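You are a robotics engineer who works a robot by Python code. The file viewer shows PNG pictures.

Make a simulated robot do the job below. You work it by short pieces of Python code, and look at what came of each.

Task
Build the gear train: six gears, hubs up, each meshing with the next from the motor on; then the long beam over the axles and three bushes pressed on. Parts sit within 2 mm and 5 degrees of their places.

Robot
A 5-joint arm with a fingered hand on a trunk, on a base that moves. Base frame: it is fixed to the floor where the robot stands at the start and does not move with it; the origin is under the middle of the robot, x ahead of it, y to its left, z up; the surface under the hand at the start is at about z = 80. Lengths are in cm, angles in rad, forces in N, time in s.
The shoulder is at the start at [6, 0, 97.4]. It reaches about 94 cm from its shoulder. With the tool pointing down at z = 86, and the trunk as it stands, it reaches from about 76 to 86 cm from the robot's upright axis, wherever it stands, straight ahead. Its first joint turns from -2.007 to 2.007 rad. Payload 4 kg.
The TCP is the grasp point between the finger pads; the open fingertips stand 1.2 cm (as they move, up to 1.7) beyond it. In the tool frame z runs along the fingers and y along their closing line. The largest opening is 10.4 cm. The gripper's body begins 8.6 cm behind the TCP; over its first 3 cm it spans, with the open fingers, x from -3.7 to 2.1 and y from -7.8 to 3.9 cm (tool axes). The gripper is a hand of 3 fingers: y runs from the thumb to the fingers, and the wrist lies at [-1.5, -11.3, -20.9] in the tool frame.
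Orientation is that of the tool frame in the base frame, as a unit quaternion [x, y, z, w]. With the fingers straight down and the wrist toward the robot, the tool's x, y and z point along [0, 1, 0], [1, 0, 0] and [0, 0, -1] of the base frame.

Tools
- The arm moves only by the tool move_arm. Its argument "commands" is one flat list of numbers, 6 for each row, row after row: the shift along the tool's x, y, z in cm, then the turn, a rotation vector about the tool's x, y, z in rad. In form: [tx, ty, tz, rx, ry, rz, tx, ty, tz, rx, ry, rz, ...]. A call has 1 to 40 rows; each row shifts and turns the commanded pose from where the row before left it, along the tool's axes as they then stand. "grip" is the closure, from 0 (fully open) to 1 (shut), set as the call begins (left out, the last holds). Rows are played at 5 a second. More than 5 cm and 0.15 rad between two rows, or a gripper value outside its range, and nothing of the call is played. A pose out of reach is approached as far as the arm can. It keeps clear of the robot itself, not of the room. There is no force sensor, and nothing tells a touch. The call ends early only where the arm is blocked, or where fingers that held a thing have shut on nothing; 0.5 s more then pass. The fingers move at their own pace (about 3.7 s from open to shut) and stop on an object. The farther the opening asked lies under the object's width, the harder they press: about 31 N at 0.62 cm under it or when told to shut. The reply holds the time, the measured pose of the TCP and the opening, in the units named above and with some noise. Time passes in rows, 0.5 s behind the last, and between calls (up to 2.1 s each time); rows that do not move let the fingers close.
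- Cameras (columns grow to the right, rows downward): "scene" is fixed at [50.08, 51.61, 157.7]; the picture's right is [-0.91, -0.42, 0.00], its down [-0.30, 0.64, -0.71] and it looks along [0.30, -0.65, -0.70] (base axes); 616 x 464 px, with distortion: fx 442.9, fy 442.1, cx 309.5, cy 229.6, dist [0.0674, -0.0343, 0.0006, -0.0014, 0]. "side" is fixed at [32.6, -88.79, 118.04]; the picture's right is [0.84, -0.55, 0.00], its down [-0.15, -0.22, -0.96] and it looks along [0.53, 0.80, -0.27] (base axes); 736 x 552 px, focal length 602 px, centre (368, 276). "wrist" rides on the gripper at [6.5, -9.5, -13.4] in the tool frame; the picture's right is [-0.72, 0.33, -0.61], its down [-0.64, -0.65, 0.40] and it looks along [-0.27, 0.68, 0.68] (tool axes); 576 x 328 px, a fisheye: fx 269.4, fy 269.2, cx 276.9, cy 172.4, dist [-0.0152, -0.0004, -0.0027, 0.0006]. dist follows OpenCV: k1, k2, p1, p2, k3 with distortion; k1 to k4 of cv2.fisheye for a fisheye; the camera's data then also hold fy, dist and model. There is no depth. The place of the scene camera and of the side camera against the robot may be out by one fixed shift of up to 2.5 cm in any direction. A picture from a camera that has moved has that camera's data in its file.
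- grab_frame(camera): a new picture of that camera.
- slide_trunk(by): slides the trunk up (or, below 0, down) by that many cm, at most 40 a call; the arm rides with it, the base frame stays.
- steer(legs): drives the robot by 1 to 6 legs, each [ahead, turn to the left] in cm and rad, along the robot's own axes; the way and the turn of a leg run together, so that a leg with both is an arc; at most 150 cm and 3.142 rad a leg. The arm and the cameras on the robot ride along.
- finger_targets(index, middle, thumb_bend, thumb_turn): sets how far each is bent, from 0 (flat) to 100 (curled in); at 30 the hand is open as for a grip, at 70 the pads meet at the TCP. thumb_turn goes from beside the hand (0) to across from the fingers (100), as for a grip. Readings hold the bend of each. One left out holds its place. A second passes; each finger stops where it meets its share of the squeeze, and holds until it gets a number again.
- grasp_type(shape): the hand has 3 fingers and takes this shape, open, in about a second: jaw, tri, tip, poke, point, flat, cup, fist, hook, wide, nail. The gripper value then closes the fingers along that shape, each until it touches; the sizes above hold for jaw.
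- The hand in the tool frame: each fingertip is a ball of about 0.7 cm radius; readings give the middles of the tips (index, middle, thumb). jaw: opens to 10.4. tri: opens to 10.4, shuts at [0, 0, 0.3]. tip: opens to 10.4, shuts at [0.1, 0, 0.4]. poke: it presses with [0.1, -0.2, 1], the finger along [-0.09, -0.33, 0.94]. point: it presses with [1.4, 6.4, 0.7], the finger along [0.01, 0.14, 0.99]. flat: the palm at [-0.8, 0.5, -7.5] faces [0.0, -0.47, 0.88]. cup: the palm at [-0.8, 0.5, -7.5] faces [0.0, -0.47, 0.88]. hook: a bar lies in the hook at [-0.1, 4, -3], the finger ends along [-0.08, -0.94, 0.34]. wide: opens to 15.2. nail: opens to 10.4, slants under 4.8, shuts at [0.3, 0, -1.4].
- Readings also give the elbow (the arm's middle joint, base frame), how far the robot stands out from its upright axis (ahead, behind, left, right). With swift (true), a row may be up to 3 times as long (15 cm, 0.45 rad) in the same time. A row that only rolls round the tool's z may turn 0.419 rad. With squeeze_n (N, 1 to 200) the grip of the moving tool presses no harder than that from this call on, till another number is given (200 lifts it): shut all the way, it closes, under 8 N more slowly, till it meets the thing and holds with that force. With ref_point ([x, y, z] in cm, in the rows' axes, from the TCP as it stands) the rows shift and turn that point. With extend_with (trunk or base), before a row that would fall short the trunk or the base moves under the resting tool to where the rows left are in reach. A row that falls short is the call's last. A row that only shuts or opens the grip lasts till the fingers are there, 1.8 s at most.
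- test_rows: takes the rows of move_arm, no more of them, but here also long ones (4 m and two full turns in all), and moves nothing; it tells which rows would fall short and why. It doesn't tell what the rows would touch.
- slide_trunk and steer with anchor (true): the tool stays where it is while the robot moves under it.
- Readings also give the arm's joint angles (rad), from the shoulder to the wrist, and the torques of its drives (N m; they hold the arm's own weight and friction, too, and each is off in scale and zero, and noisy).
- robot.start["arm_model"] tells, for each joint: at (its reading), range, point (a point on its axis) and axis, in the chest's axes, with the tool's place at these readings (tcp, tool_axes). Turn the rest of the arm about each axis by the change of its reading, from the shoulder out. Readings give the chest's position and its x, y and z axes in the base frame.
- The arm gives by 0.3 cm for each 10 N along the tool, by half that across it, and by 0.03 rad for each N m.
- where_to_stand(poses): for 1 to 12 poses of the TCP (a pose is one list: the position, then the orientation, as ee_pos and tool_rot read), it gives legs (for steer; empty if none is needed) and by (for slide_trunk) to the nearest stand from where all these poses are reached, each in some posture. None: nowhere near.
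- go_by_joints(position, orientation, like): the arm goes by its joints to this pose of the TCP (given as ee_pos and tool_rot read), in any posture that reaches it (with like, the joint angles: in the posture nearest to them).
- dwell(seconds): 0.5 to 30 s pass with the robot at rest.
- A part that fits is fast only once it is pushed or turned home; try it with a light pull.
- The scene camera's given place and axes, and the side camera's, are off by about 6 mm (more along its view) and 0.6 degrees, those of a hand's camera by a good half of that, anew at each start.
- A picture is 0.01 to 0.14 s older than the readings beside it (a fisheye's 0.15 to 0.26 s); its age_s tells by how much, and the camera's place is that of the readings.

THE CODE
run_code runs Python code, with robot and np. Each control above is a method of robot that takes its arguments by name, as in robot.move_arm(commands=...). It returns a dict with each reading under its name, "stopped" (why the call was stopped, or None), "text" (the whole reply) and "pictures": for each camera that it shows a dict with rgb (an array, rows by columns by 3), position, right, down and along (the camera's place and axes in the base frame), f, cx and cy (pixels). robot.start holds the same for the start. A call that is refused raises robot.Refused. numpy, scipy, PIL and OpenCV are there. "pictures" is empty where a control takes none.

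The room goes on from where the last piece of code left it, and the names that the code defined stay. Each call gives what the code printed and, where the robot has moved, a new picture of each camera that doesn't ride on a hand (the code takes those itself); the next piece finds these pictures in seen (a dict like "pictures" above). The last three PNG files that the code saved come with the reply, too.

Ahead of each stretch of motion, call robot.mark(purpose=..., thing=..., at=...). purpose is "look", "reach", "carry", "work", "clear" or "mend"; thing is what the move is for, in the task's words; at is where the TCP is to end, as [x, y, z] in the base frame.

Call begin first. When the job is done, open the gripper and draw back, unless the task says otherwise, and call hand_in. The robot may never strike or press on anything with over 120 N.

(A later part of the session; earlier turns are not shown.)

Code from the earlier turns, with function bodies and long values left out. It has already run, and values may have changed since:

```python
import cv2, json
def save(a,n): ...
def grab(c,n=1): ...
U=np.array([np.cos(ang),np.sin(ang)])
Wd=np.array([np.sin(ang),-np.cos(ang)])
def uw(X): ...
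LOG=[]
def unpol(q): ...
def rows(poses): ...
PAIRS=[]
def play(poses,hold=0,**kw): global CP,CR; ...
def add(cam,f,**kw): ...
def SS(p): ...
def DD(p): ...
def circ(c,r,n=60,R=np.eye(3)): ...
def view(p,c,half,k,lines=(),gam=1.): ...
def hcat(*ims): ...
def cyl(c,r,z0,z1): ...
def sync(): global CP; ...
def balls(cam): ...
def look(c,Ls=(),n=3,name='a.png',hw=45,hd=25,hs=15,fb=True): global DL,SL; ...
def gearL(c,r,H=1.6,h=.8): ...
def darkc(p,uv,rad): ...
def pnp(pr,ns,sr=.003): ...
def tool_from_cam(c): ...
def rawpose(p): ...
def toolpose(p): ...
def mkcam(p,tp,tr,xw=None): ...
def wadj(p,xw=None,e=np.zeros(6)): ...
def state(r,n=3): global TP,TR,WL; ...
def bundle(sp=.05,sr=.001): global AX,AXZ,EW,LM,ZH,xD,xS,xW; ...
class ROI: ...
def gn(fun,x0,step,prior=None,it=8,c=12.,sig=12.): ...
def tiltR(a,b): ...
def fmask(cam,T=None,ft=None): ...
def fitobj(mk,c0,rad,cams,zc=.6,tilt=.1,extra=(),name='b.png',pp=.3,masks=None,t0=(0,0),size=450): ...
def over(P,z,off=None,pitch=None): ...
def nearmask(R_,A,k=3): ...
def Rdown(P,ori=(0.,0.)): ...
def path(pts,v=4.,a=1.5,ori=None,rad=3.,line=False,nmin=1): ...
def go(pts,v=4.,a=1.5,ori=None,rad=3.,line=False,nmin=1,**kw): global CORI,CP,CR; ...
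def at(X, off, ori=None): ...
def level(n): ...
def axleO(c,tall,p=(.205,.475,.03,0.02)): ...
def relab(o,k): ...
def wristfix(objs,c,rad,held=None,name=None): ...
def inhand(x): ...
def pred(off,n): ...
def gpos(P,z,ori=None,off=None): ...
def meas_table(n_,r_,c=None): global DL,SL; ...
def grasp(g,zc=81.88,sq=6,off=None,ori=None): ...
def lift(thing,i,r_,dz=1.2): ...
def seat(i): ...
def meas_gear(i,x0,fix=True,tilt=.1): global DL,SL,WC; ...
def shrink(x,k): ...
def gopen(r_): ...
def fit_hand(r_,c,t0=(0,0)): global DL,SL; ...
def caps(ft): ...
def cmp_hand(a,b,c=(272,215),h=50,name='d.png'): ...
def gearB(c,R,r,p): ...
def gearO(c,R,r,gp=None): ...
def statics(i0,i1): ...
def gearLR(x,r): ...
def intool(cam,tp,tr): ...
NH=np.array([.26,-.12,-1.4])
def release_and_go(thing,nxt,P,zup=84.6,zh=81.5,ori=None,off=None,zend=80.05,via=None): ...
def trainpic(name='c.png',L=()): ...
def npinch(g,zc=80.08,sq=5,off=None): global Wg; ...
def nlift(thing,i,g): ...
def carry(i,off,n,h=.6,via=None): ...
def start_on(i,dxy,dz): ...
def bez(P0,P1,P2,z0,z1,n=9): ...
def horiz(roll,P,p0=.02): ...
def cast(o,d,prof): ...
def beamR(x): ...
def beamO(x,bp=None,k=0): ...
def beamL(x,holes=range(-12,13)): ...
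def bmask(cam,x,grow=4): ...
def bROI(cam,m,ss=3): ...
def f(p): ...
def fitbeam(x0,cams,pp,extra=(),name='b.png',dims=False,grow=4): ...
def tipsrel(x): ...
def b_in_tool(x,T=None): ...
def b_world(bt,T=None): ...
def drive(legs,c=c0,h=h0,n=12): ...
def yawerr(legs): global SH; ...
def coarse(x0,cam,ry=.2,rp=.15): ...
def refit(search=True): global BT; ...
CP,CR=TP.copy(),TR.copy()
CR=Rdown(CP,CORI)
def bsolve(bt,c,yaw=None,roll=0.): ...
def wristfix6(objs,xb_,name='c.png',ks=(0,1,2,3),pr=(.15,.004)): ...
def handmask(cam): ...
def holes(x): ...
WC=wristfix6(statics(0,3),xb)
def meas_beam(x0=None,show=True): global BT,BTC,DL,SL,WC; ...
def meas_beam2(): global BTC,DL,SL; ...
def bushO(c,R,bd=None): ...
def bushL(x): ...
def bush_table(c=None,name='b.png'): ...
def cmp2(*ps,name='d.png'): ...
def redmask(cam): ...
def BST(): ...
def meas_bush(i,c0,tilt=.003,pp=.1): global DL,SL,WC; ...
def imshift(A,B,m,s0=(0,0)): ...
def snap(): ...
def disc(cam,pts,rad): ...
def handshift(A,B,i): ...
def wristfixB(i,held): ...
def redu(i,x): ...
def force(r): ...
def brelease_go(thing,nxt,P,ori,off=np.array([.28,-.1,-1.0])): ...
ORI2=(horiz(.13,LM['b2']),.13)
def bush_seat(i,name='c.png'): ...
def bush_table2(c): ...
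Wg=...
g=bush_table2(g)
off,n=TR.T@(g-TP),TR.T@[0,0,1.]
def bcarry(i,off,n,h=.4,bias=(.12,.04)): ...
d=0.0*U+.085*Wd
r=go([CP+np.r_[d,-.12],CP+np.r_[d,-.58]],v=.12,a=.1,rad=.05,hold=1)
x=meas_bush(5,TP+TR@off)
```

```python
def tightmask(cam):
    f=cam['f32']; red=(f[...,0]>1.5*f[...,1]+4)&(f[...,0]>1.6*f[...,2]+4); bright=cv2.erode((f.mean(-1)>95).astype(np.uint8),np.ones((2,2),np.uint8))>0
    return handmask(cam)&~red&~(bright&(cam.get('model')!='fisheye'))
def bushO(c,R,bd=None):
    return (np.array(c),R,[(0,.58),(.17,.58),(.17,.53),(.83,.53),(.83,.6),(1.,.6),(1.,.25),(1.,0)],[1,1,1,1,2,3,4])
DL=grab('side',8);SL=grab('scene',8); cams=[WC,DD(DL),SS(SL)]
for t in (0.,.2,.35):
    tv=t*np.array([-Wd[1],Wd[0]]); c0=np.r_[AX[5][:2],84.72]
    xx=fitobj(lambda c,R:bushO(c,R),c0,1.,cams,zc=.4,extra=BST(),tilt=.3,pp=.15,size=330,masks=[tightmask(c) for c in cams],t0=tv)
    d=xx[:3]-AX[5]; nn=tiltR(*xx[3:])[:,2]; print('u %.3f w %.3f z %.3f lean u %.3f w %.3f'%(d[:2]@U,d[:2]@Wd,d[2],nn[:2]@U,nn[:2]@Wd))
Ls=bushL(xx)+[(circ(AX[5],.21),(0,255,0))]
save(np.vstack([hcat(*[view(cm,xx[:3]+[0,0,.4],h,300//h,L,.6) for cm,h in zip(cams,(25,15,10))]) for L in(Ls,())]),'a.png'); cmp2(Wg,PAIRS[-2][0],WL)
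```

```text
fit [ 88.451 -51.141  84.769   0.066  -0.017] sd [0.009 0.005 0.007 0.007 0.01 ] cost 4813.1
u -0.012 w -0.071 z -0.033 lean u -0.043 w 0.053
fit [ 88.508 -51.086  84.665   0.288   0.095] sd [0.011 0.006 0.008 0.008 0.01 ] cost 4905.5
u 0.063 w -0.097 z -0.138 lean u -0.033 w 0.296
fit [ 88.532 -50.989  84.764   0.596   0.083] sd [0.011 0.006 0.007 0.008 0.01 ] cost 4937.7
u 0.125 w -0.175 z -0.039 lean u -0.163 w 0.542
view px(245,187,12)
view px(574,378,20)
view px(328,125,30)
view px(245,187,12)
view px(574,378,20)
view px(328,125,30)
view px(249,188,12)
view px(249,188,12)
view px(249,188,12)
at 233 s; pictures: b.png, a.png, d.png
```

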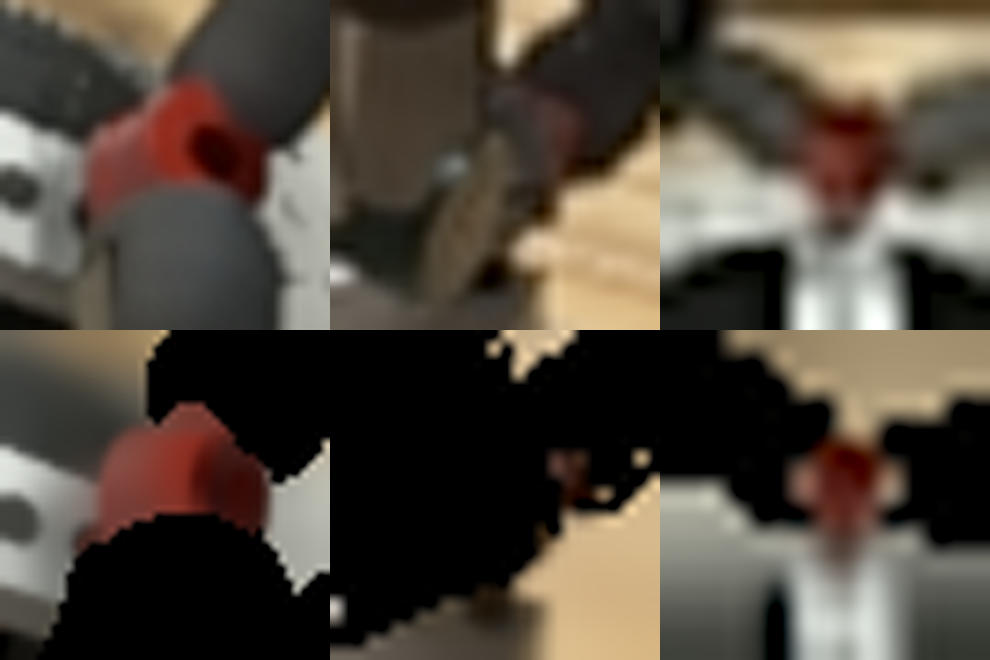

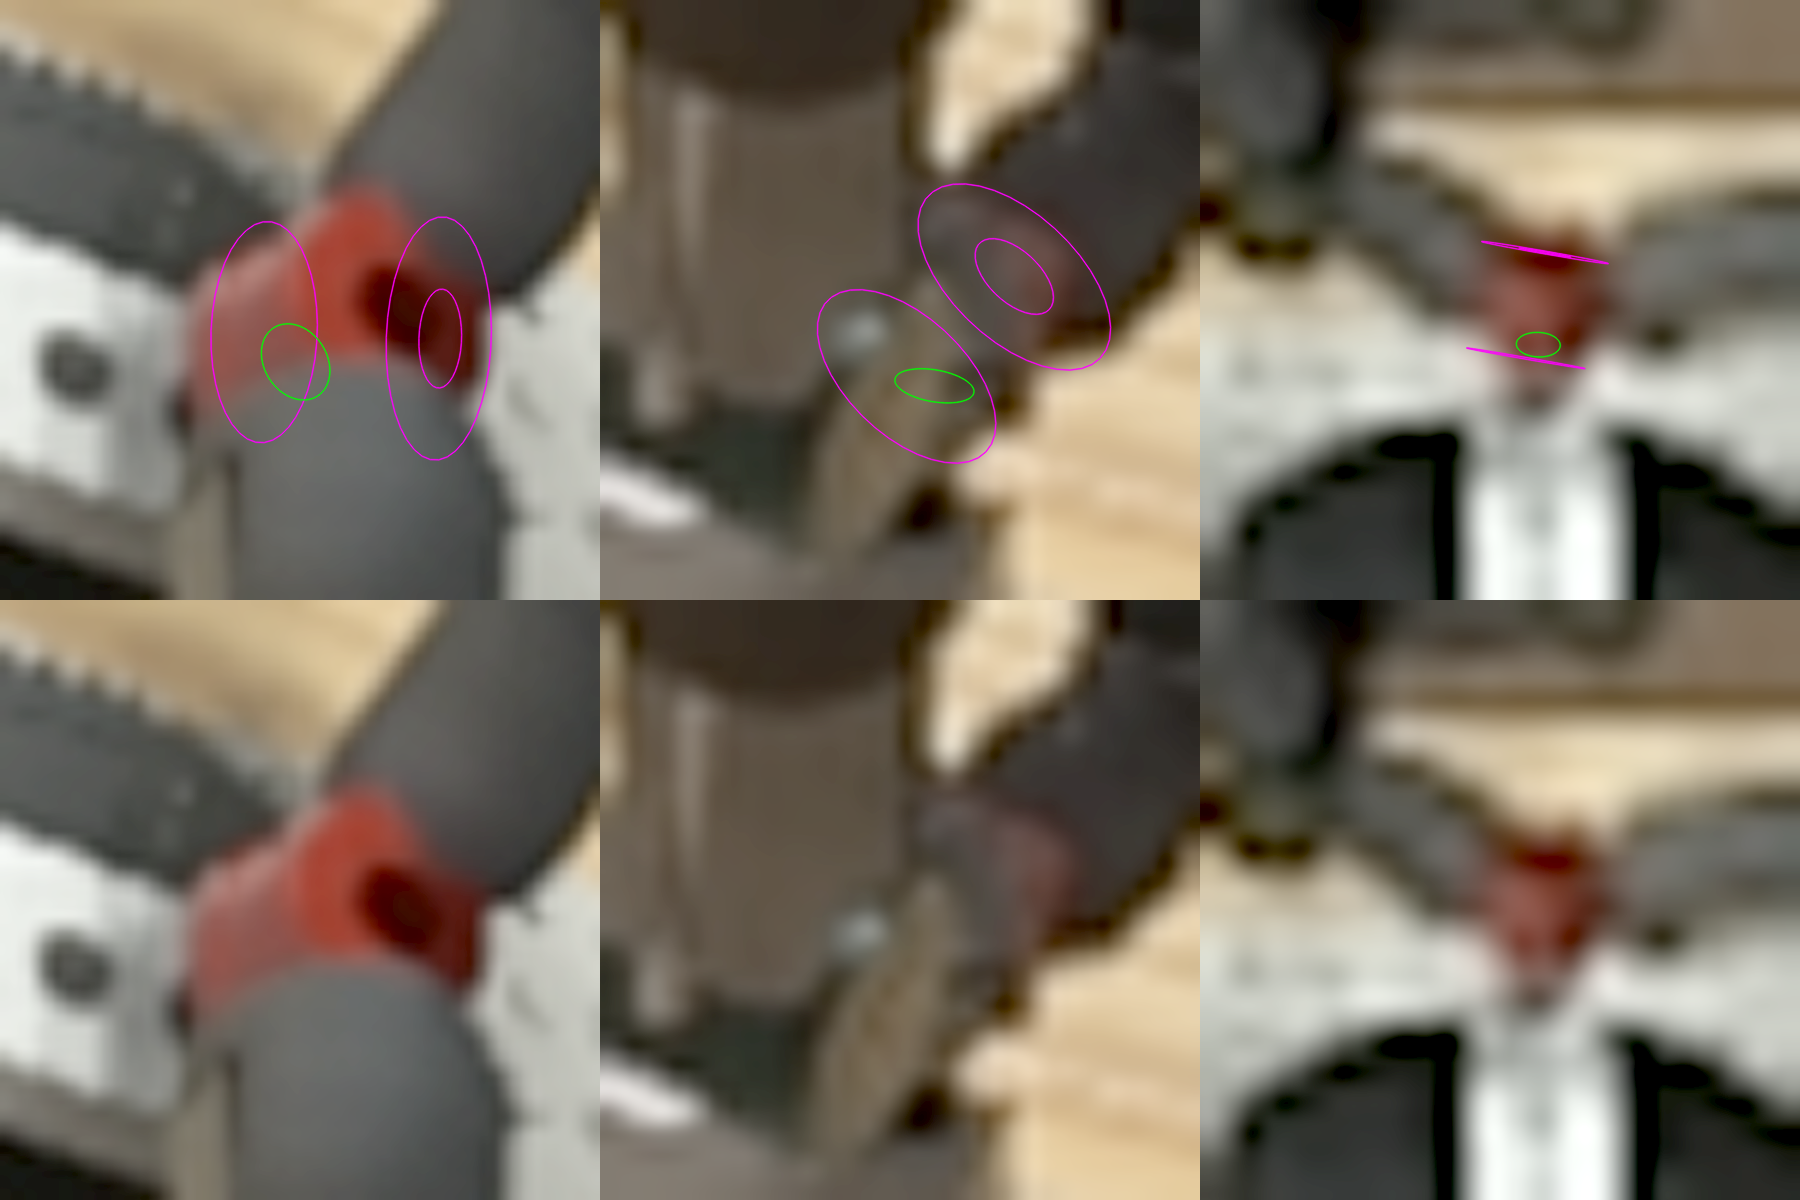

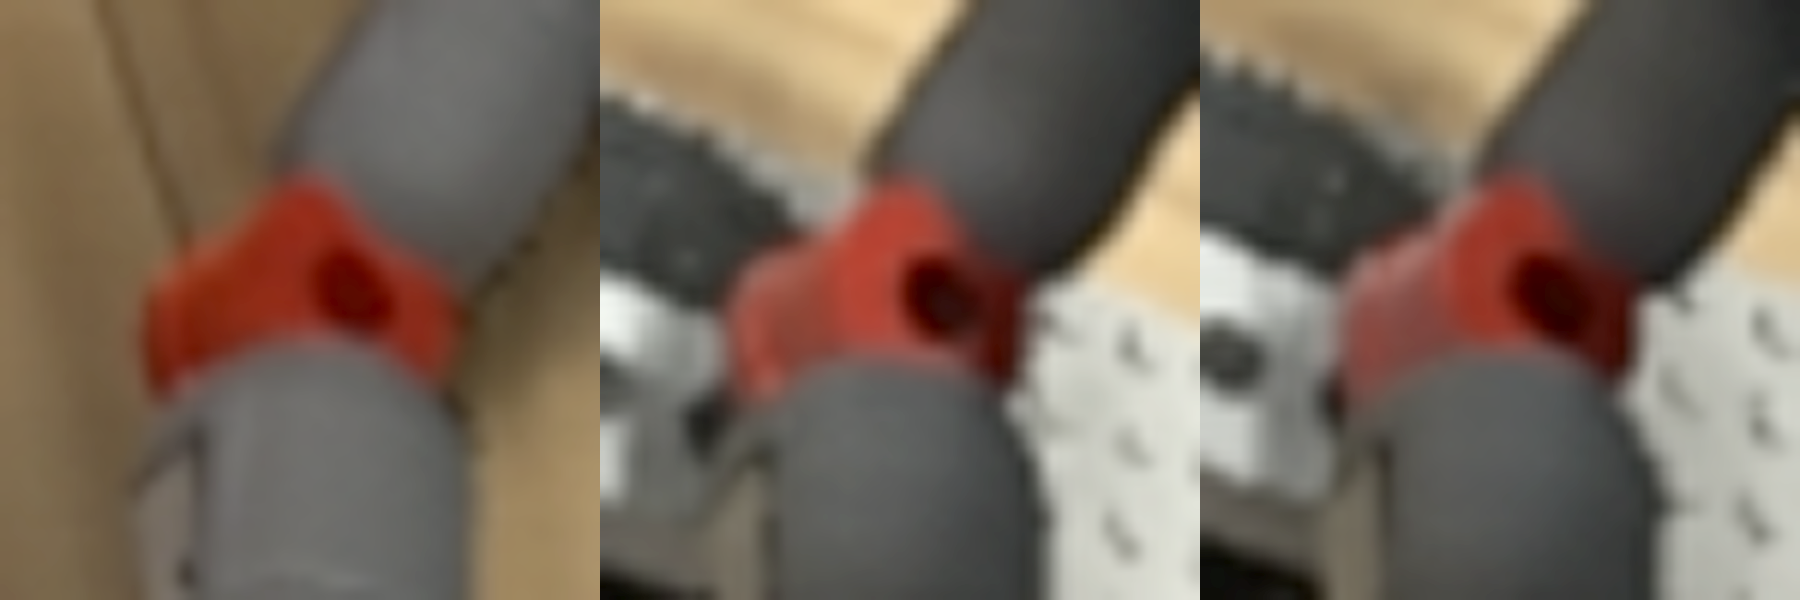

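```python
robot.mark(purpose='mend',thing='second bush',at=[CP[0]+.04,CP[1]-.08,84.1])
P0=CP.copy(); d=np.r_[.015*U+.095*Wd,0]
r=go([P0+.3*d+[0,0,.27],P0+d+[0,0,.27],P0+d+[0,0,0.]],v=.12,a=.12,rad=.03,hold=1); F=force(r)
redmask0=redmask; redmask=tightmask
x=meas_bush(5,TP+TR@off); redu(5,x)
```

```text
t 234.3 stop None cmd [ 88.827 -51.624  84.116] tcp [ 88.916 -51.672  84.137] ee [88.96, -51.71, 84.1] err(tool) [-0.056  0.082 -0.024] rot [0.0041, -0.0017, -0.0031]
  gap 0.6 bend [75.0, 99.0, 50.0, 100.0] tips [[0.45, 0.92, -1.26], [-0.93, -0.34, -5.63], [0.3, -1.42, -1.49]] q [-0.737, 0.068, 0.0, 2.431, 0.0, -0.019, 0.129] tq [-0.08, -8.24, -0.12, -5.05, 0.07, -0.55, 0.0] chest [42.99, -60.34, 97.35]
dtq [-0.03  0.32 -0.06  0.81 -0.02  0.15  0.01] ~N 1.4 lag z 0.021
wrist shift [-0.178  0.045 -0.137]
fit [ 88.72  -51.327  84.419   0.008   0.   ] sd [0.009 0.005 0.008 0.003 0.003] cost 5320.2
foot vs axle top: u 0.155 w 0.211 z -0.383 | predicted u 0.056 w 0.184 z -0.297 | above beam 0.539 | in tool [ 0.331  0.027 -0.394]
view px(235,184,9)
view px(572,380,15)
view px(326,125,25)
view px(235,184,9)
view px(572,380,15)
view px(326,125,25)
scene blob u -0.060
at 234 s; pictures: scene, side, b.png, c.png, a.png
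```

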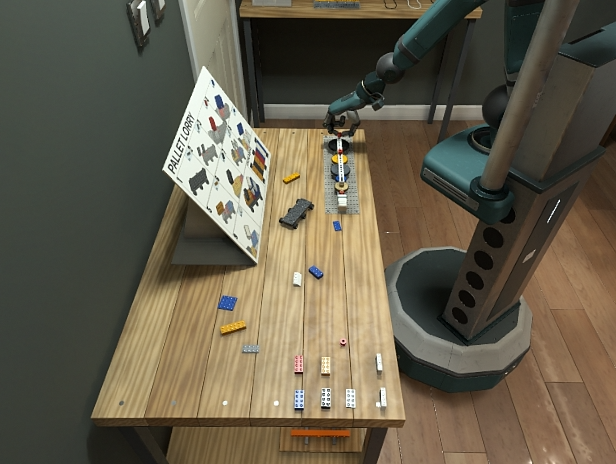

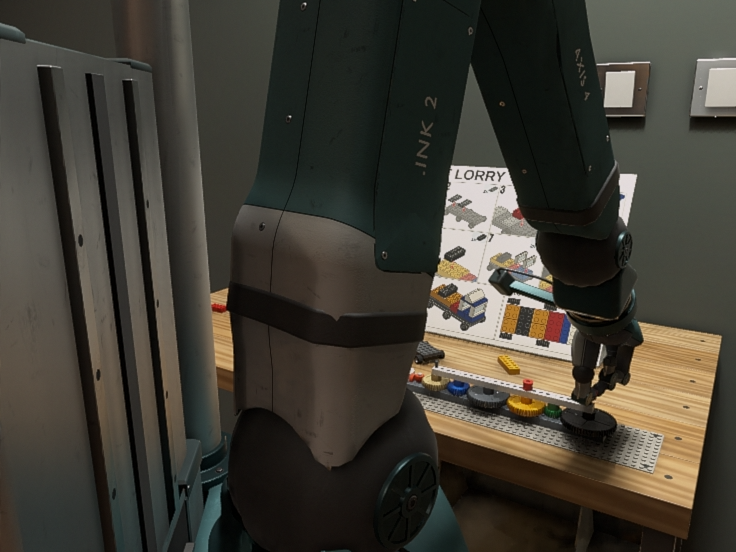

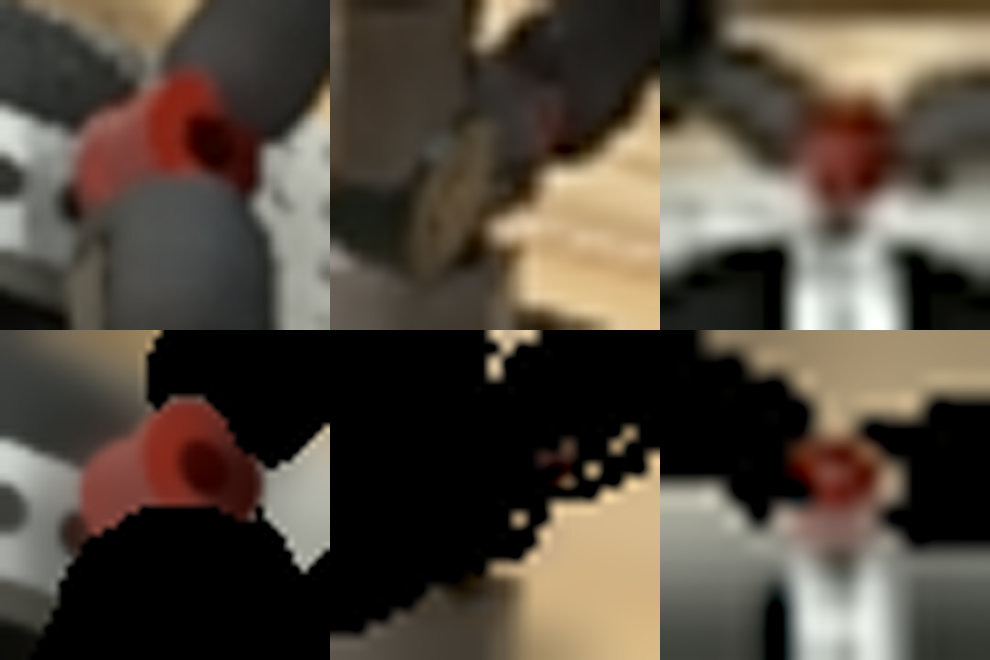

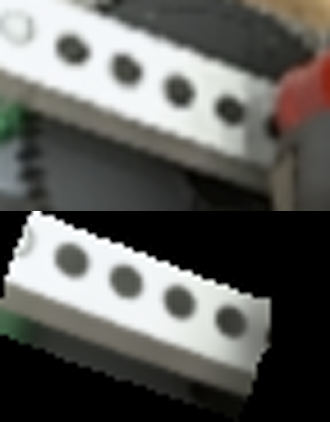

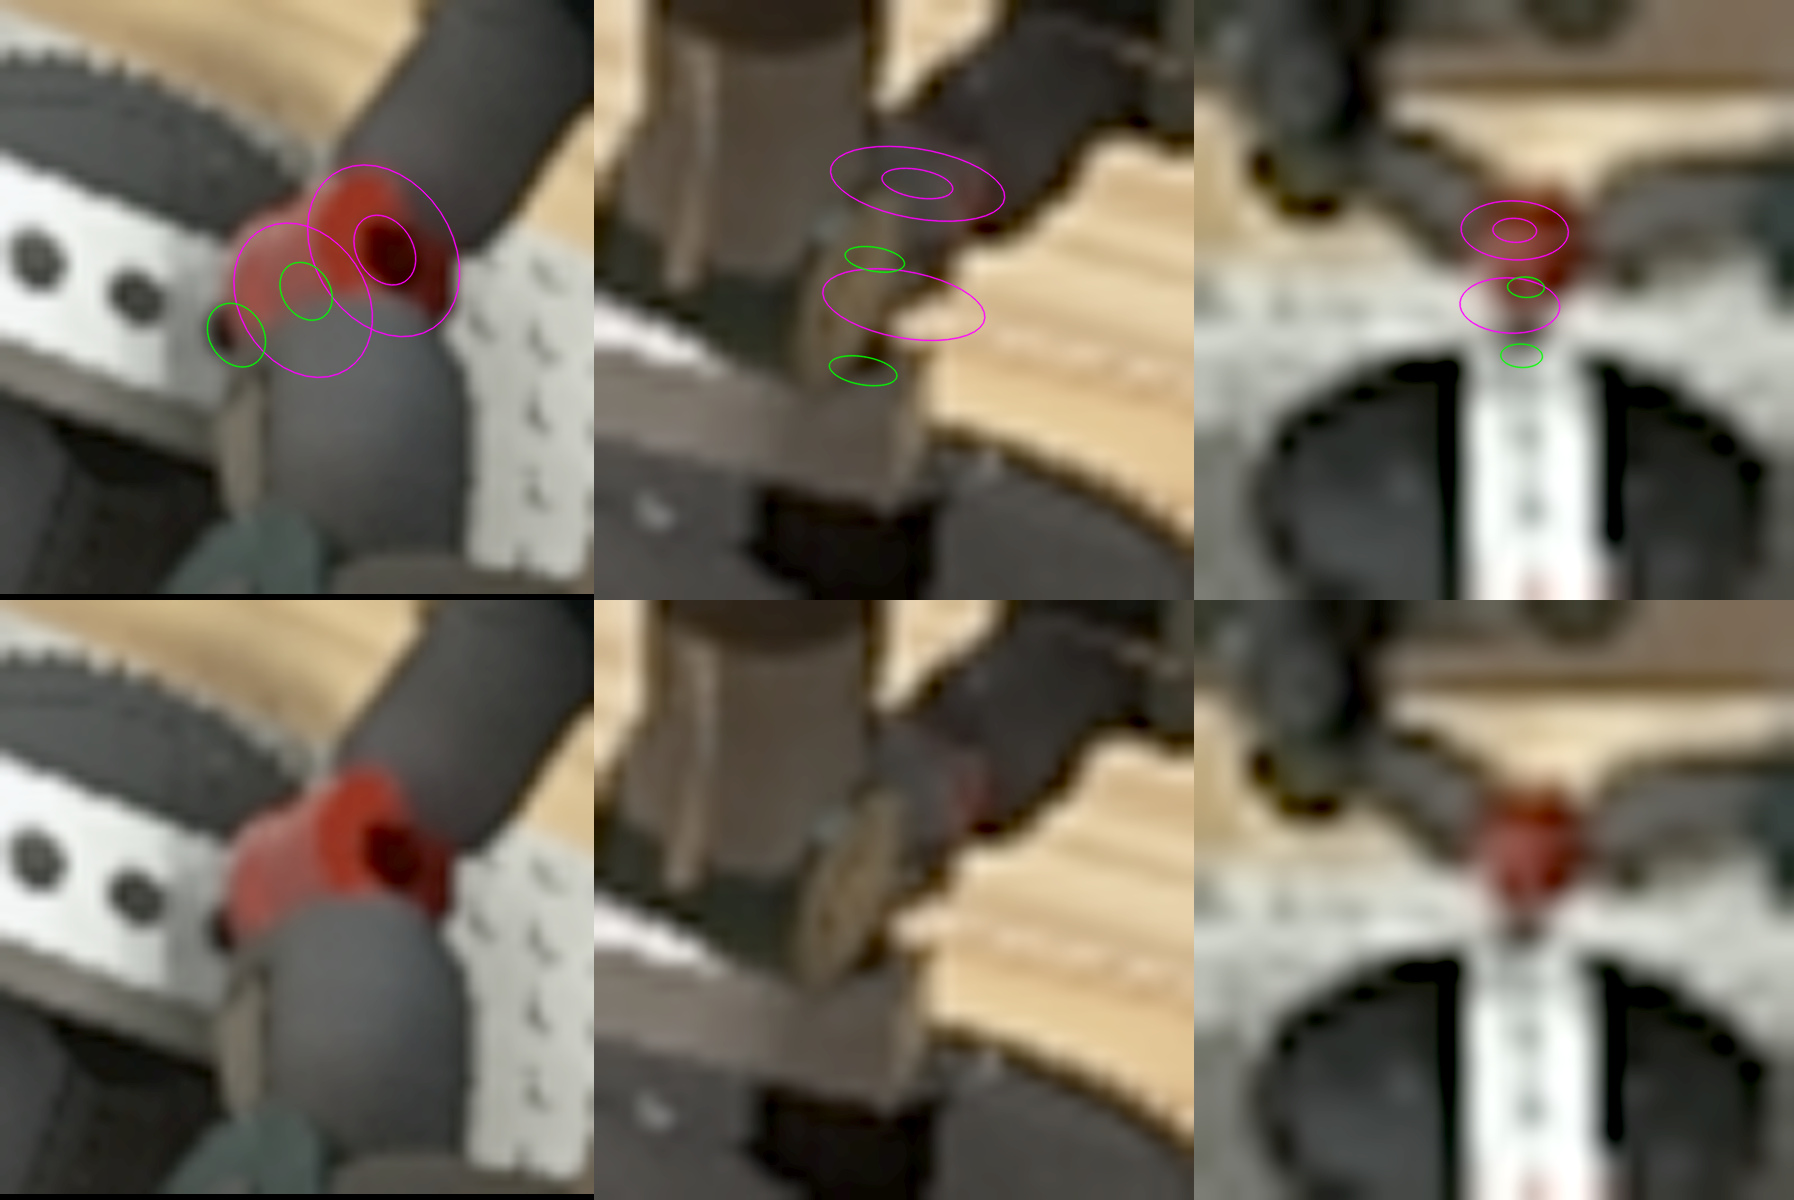

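```python
DL=grab('side',12);SL=grab('scene',12); D=DD(DL); S=SS(SL)
dv=AX[5]-WC['position']; dv/=np.linalg.norm(dv); print('ray',dv[:2]@U,dv[:2]@Wd,dv[2])
rowsI=[]
for cm,h in ((D,12),(WC,20),(S,8)):
    ims=[view(cm,AX[5]+[0,0,.3],h,240//h,(),.6)]
    for (u,w,z) in ((-.04,-.09,0),(0,0,-.12),(0,0,-.25)):
        c=AX[5]+np.r_[u*U+w*Wd,z]; ims.append(view(cm,AX[5]+[0,0,.3],h,240//h,[circ(c,.58),circ(c+[0,0,1],.6),circ(c+[0,0,1],.25),(circ(AX[5],.21),(0,255,0)),(circ(np.r_[AX[5][:2],83.88],.24),(0,255,0))],.6))
    rowsI.append(hcat(*ims))
save(np.vstack(rowsI),'a.png')
```

```text
ray 0.4526132449850557 0.4438697244259058 -0.773382775992696
view px(578,382,20)
view px(578,382,20)
view px(578,382,20)
view px(578,382,20)
view px(251,194,12)
view px(251,194,12)
view px(251,194,12)
view px(251,194,12)
view px(331,127,30)
view px(331,127,30)
view px(331,127,30)
view px(331,127,30)
at 234 s; pictures: a.png
```

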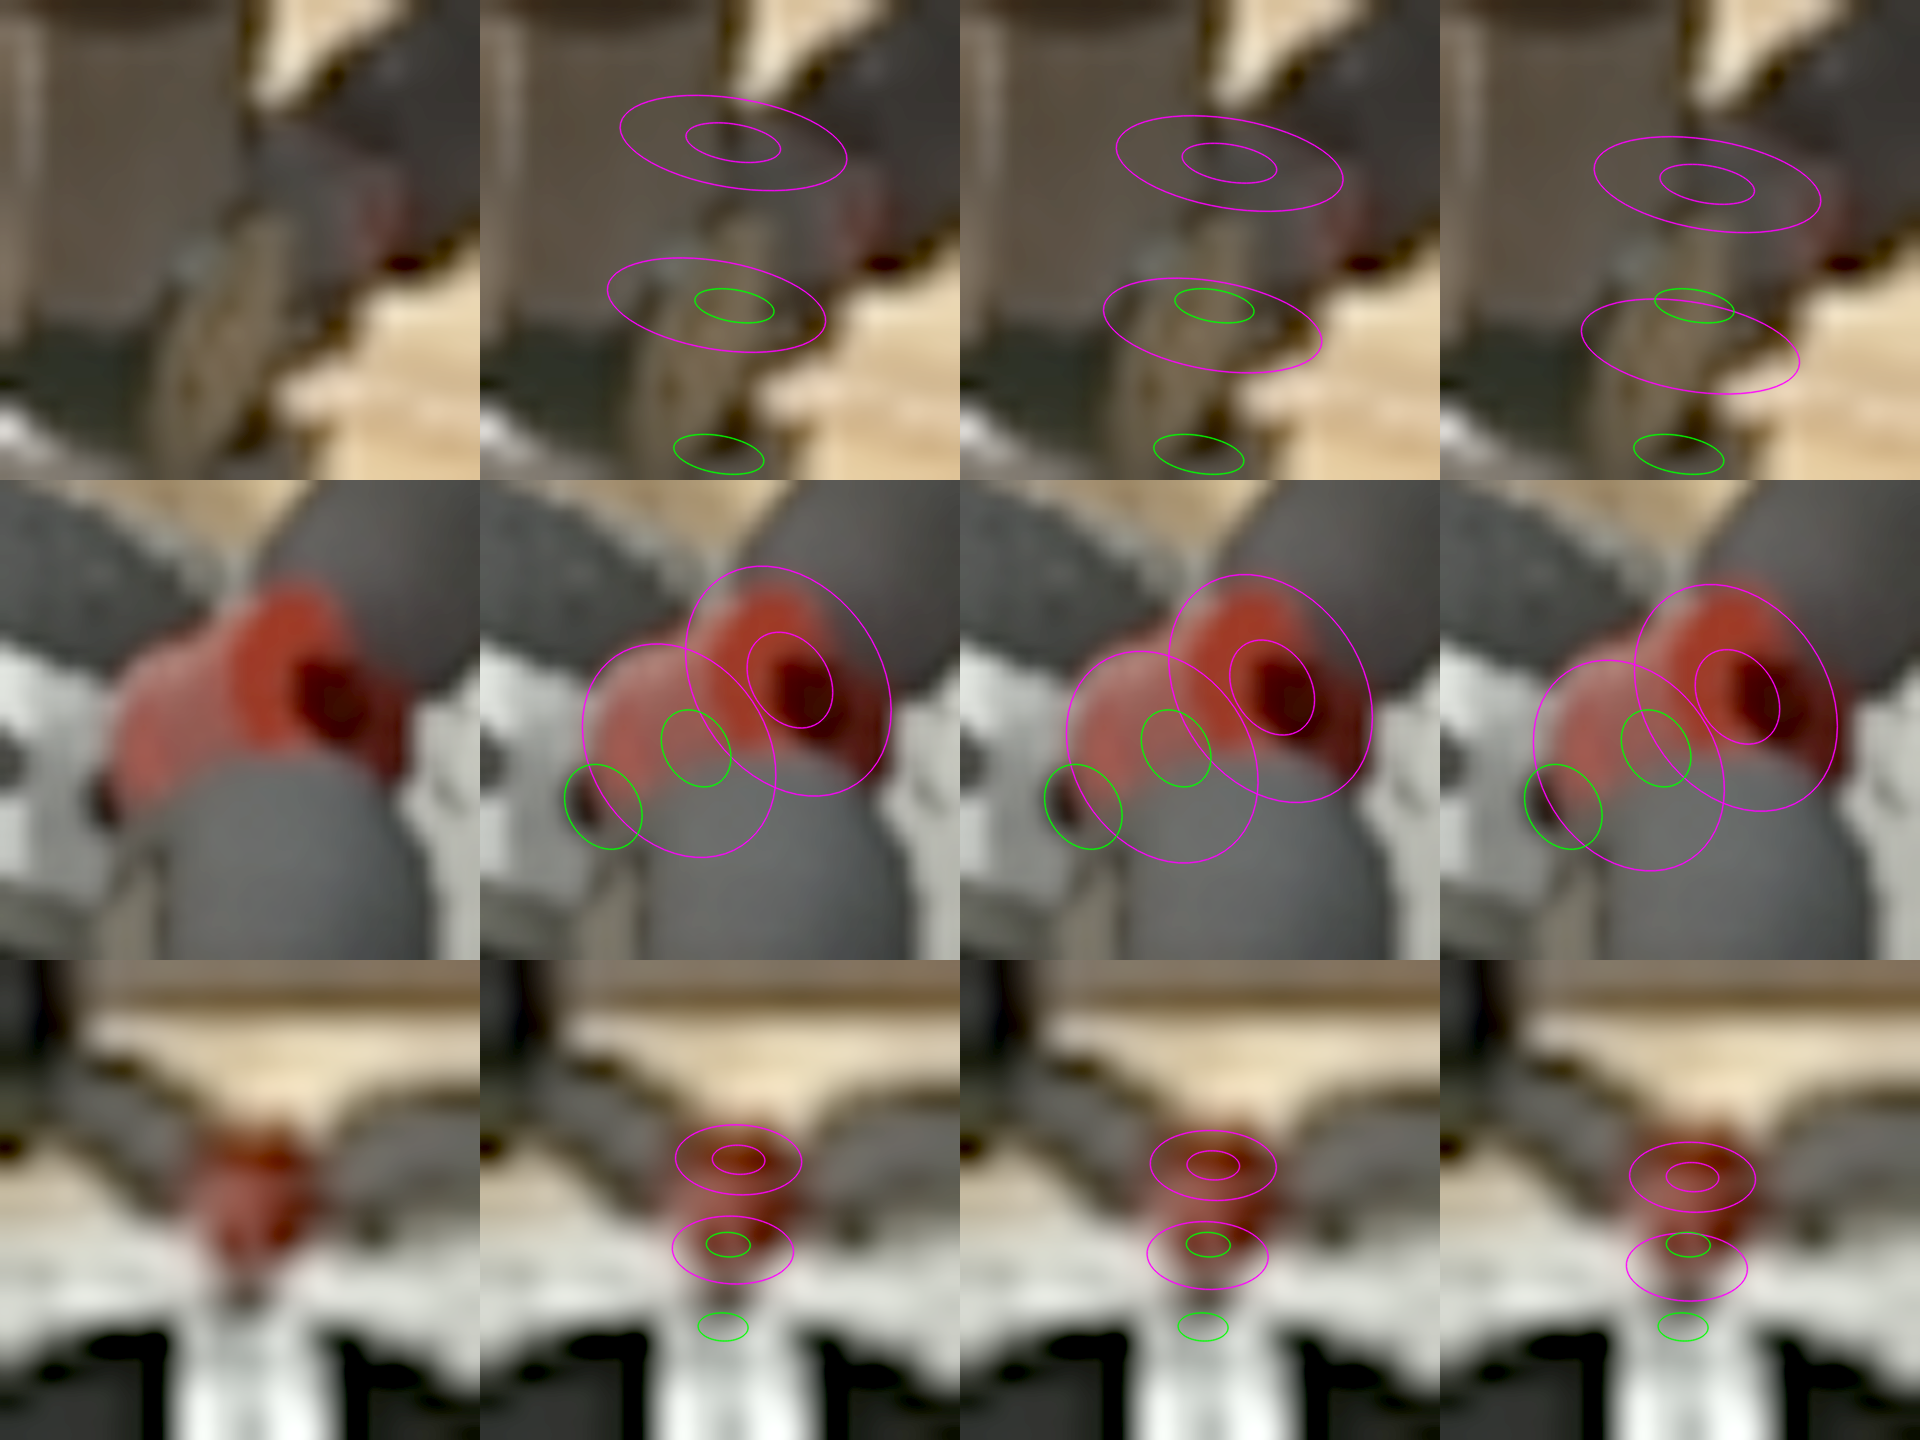

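```python
ft=np.array([.42,-.1,-.52]); X=CP+CR@ft+np.r_[.05*Wd,.45]; o=(0.0,0.0)
T=at(X,ft,o)
p1=path([CP+[0,0,.4]],v=.2,a=.2); CPs,CRs=CP,CR; CP=p1[-1][0]; p2=path([T],v=.1,a=.1,ori=o,nmin=3); CP=CPs
r=play(p1+p2,hold=2); CORI=np.array(o); force(r)
def overl(i,hyp):
    global DL,SL,WC
    DL=grab('side',10);SL=grab('scene',10); D=DD(DL); S=SS(SL); rowsI=[]; import io,contextlib
    WC,_=wristfixB(i,bushO(AX[i]+np.r_[0,0,hyp[0][2]],np.eye(3),),)
    with contextlib.redirect_stdout(io.StringIO()):
        for cm,h in ((D,12),(WC,20),(S,8)):
            ims=[view(cm,AX[i]+[0,0,.3+hyp[0][2]],h,240//h,(),.6)]
            for (u,w,z,lu,lw) in hyp:
                c=AX[i]+np.r_[u*U+w*Wd,z]; l=lu*U+lw*Wd; R=tiltR(-l[1],l[0])
                ims.append(view(cm,AX[i]+[0,0,.3+hyp[0][2]],h,240//h,[circ(c,.58,40,R),circ(c+R[:,2],.6,40,R),circ(c+R[:,2],.25,40,R),(circ(AX[i],.21),(0,255,0)),(circ(np.r_[AX[i][:2],83.88],.24),(0,255,0))],.6))
            rowsI.append(hcat(*ims))
    save(np.vstack(rowsI),'a.png')
overl(5,[(0,0,.2,0,0),(0,0,.2,0,.1)]); d=WC['T'][0]+TR@ft-AX[5]; print(d[:2]@U,d[:2]@Wd,d[2]); cmp2(PAIRS[-4][0],PAIRS[-2][0],WL)
```

```text
t 236.0 stop None cmd [ 88.889 -51.694  84.597] tcp [ 88.735 -51.839  84.598] ee [88.72, -51.87, 84.61] err(tool) [-0.104 -0.184 -0.002] rot [0.0004, -0.0015, -0.0019]
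  gap 0.6 bend [75.0, 99.0, 50.0, 100.0] tips [[0.45, 0.92, -1.26], [-0.93, -0.34, -5.63], [0.3, -1.42, -1.49]] q [-0.744, 0.063, 0.0, 2.41, 0.0, 0.023, -0.002] tq [-0.35, -8.4, -0.07, -5.76, 0.04, -0.68, 0.06] chest [42.99, -60.34, 97.35]
dtq [-0.3   0.16 -0.01  0.1  -0.05  0.02  0.07] ~N 0.3 lag z 0.002
wrist shift [-0.085  0.063 -0.079]
-0.11475547185775517 0.15697813633700064 0.236369186039056
view px(249,188,12)
view px(249,188,12)
view px(249,188,12)
at 236 s; pictures: scene, side, a.png, d.png
```

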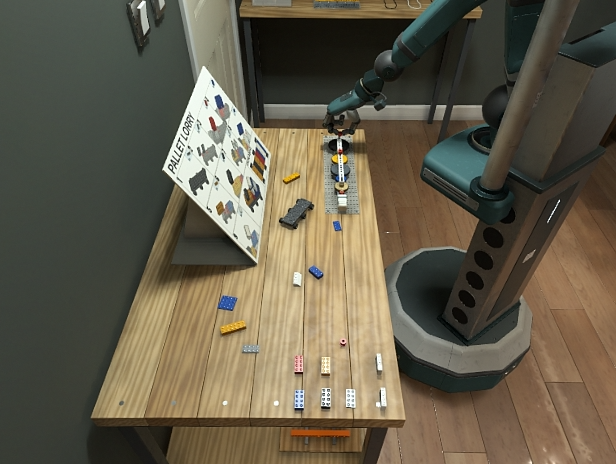

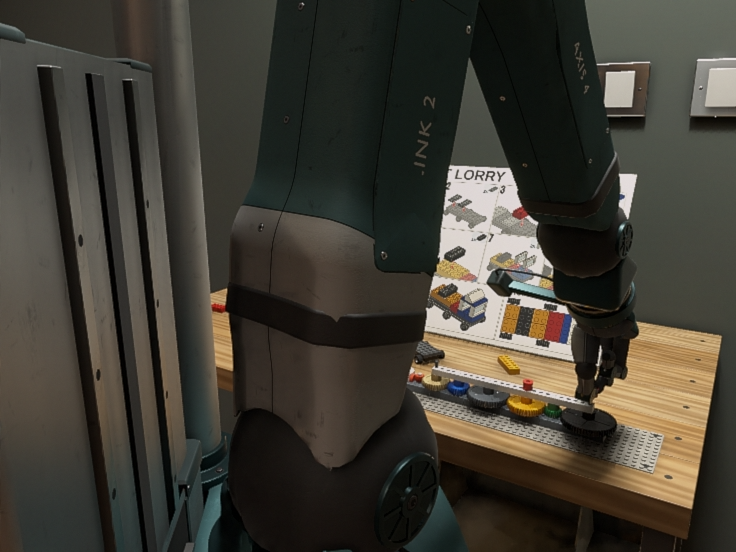

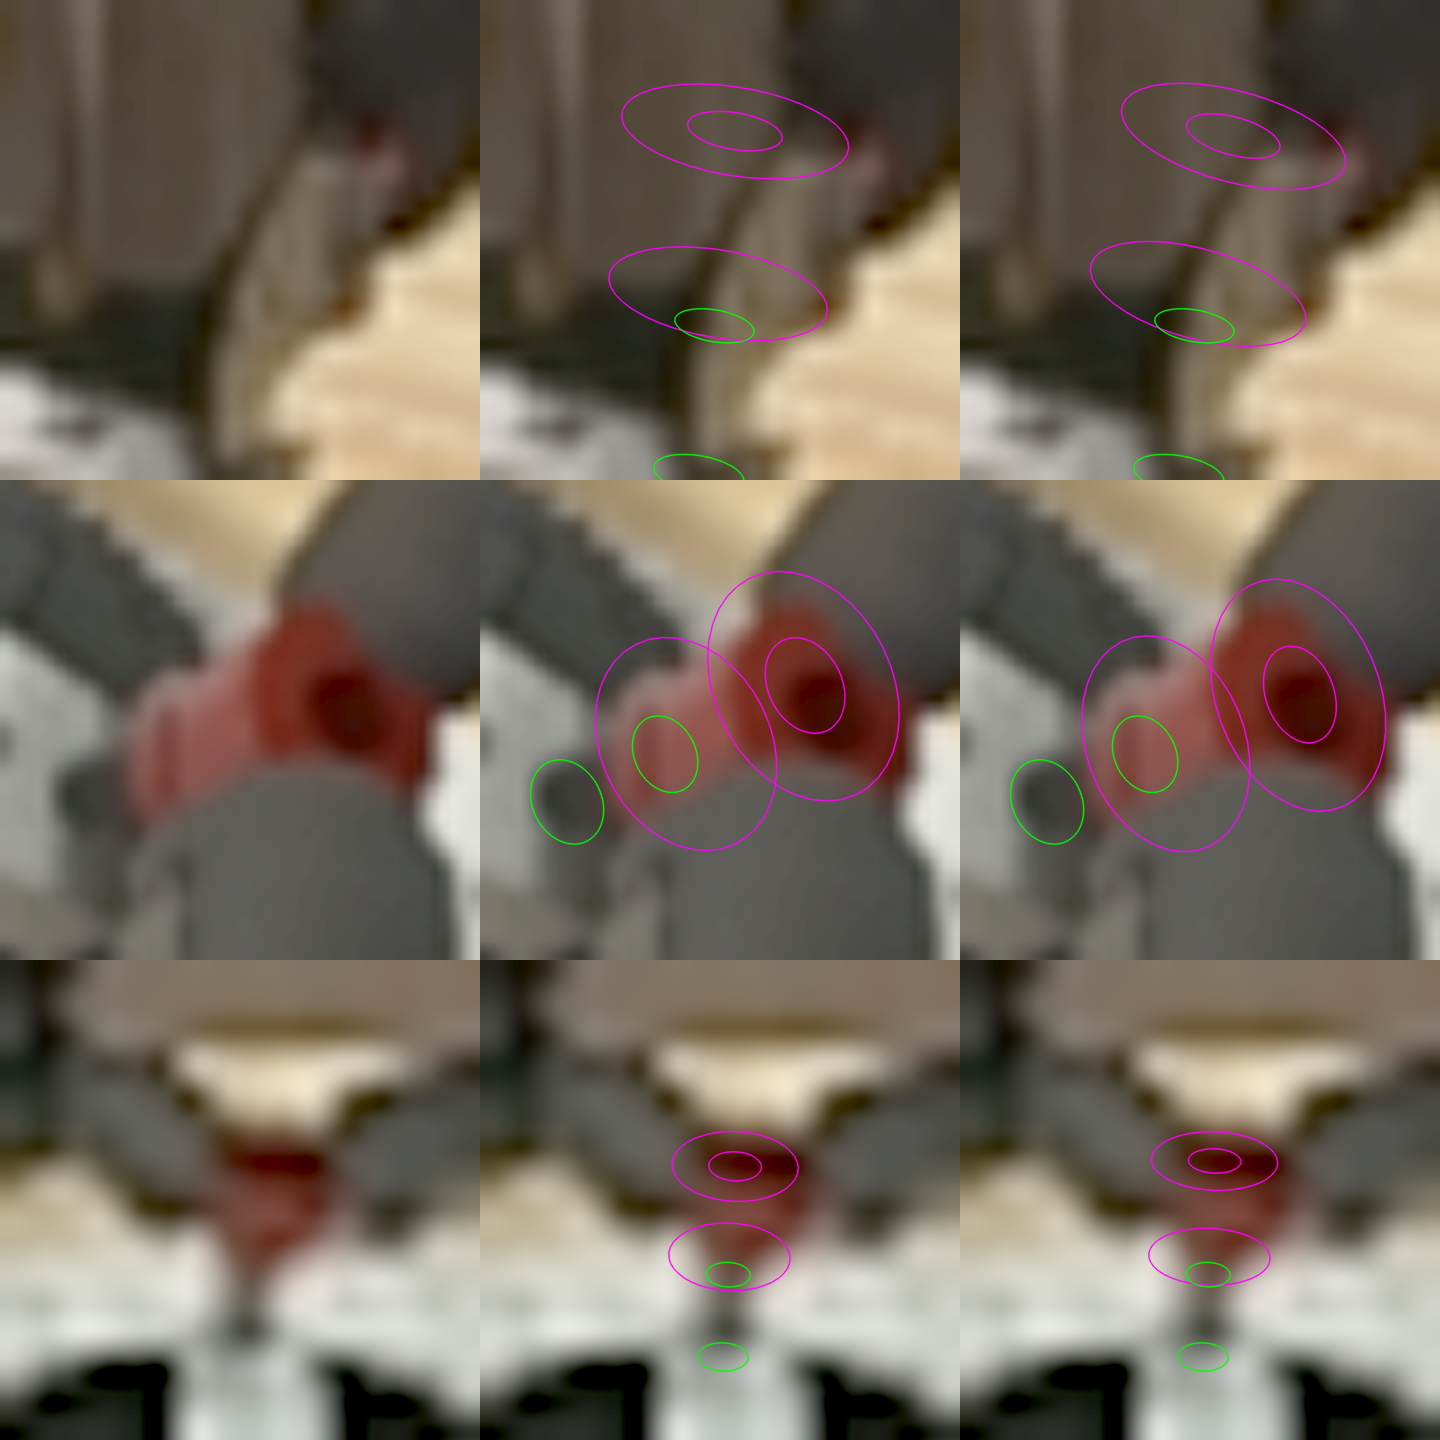

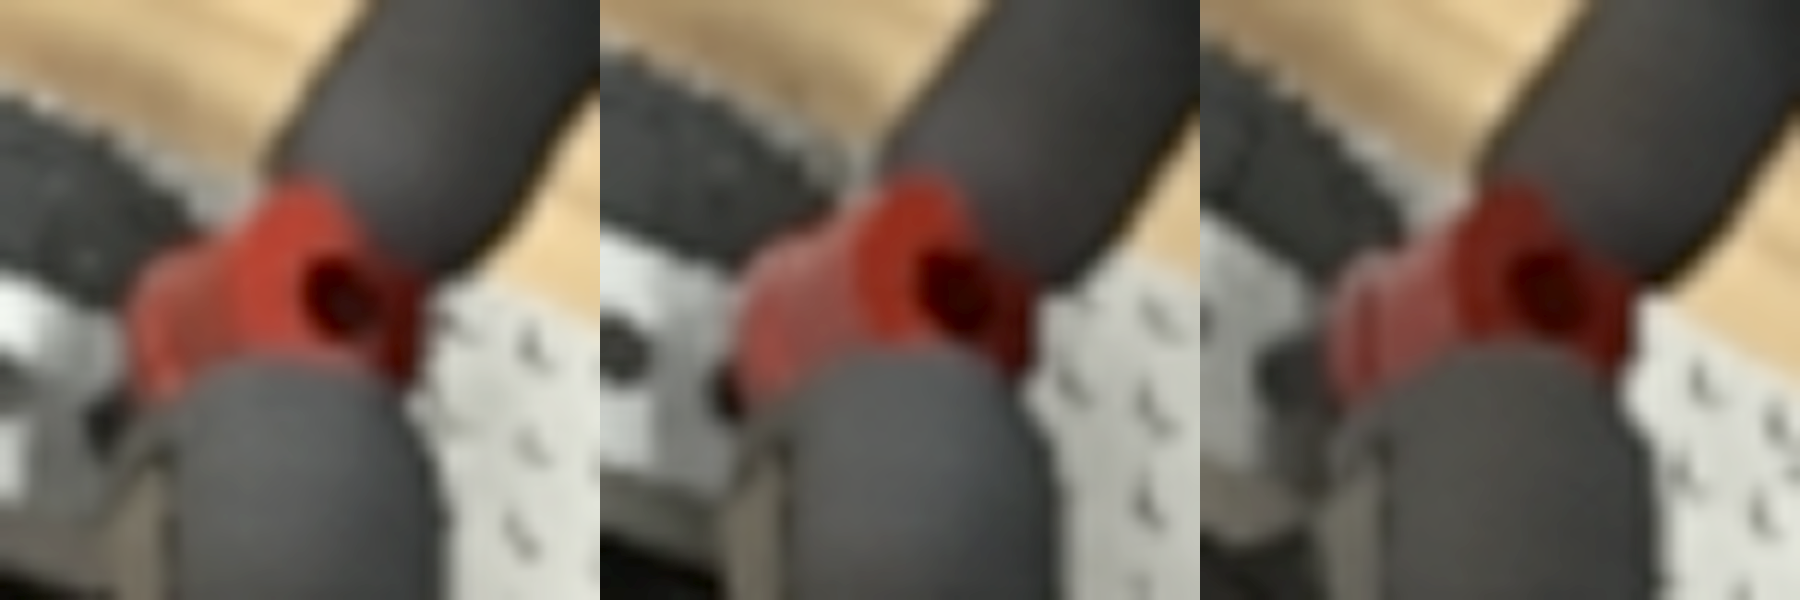

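```python
import inspect
redmask=redmask0
T=CP+np.r_[.02*U-.05*Wd,-.5]
robot.mark(purpose='carry',thing='second bush',at=list(T))
r=go([CP+np.r_[.02*U-.05*Wd,-.08],T],v=.12,a=.1,rad=.05,hold=2,line=True); force(r)
print('err tool',TR.T@(TP-CP),'TP uw',uw(TP),uw(AX[5]))
ft=np.array([.42,-.1,-.52]); d=TP+TR@ft-AX[5]; print(d[:2]@U,d[:2]@Wd,d[2])
overl(5,[(0,0,-.25,0,0),(0,0,0,0,0)])
```

```text
t 237.7 stop None cmd [ 88.887 -51.641  84.097] tcp [ 88.947 -51.721  84.233] ee [88.98, -51.74, 84.23] err(tool) [-0.092  0.039 -0.137] rot [-0.0003, 0.0003, -0.0004]
  gap 0.6 bend [75.0, 99.0, 50.0, 100.0] tips [[0.45, 0.92, -1.26], [-0.93, -0.34, -5.63], [0.3, -1.42, -1.49]] q [-0.745, 0.075, 0.0, 2.41, 0.0, 0.01, 0.0] tq [-0.29, -8.16, -0.03, -4.8, 0.05, -0.34, 0.0] chest [42.99, -60.34, 97.35]
dtq [-0.24  0.4   0.03  1.06 -0.04  0.36  0.01] ~N 1.8 lag z 0.137
err tool [-0.092  0.04  -0.137] TP uw [[ 8.581 78.998]] [[ 8.384 78.335]]
0.17713618753476962 0.23185394456005246 -0.049359687541667085
wrist shift [-0.191  0.044 -0.155]
at 238 s; pictures: scene, side, a.png
```

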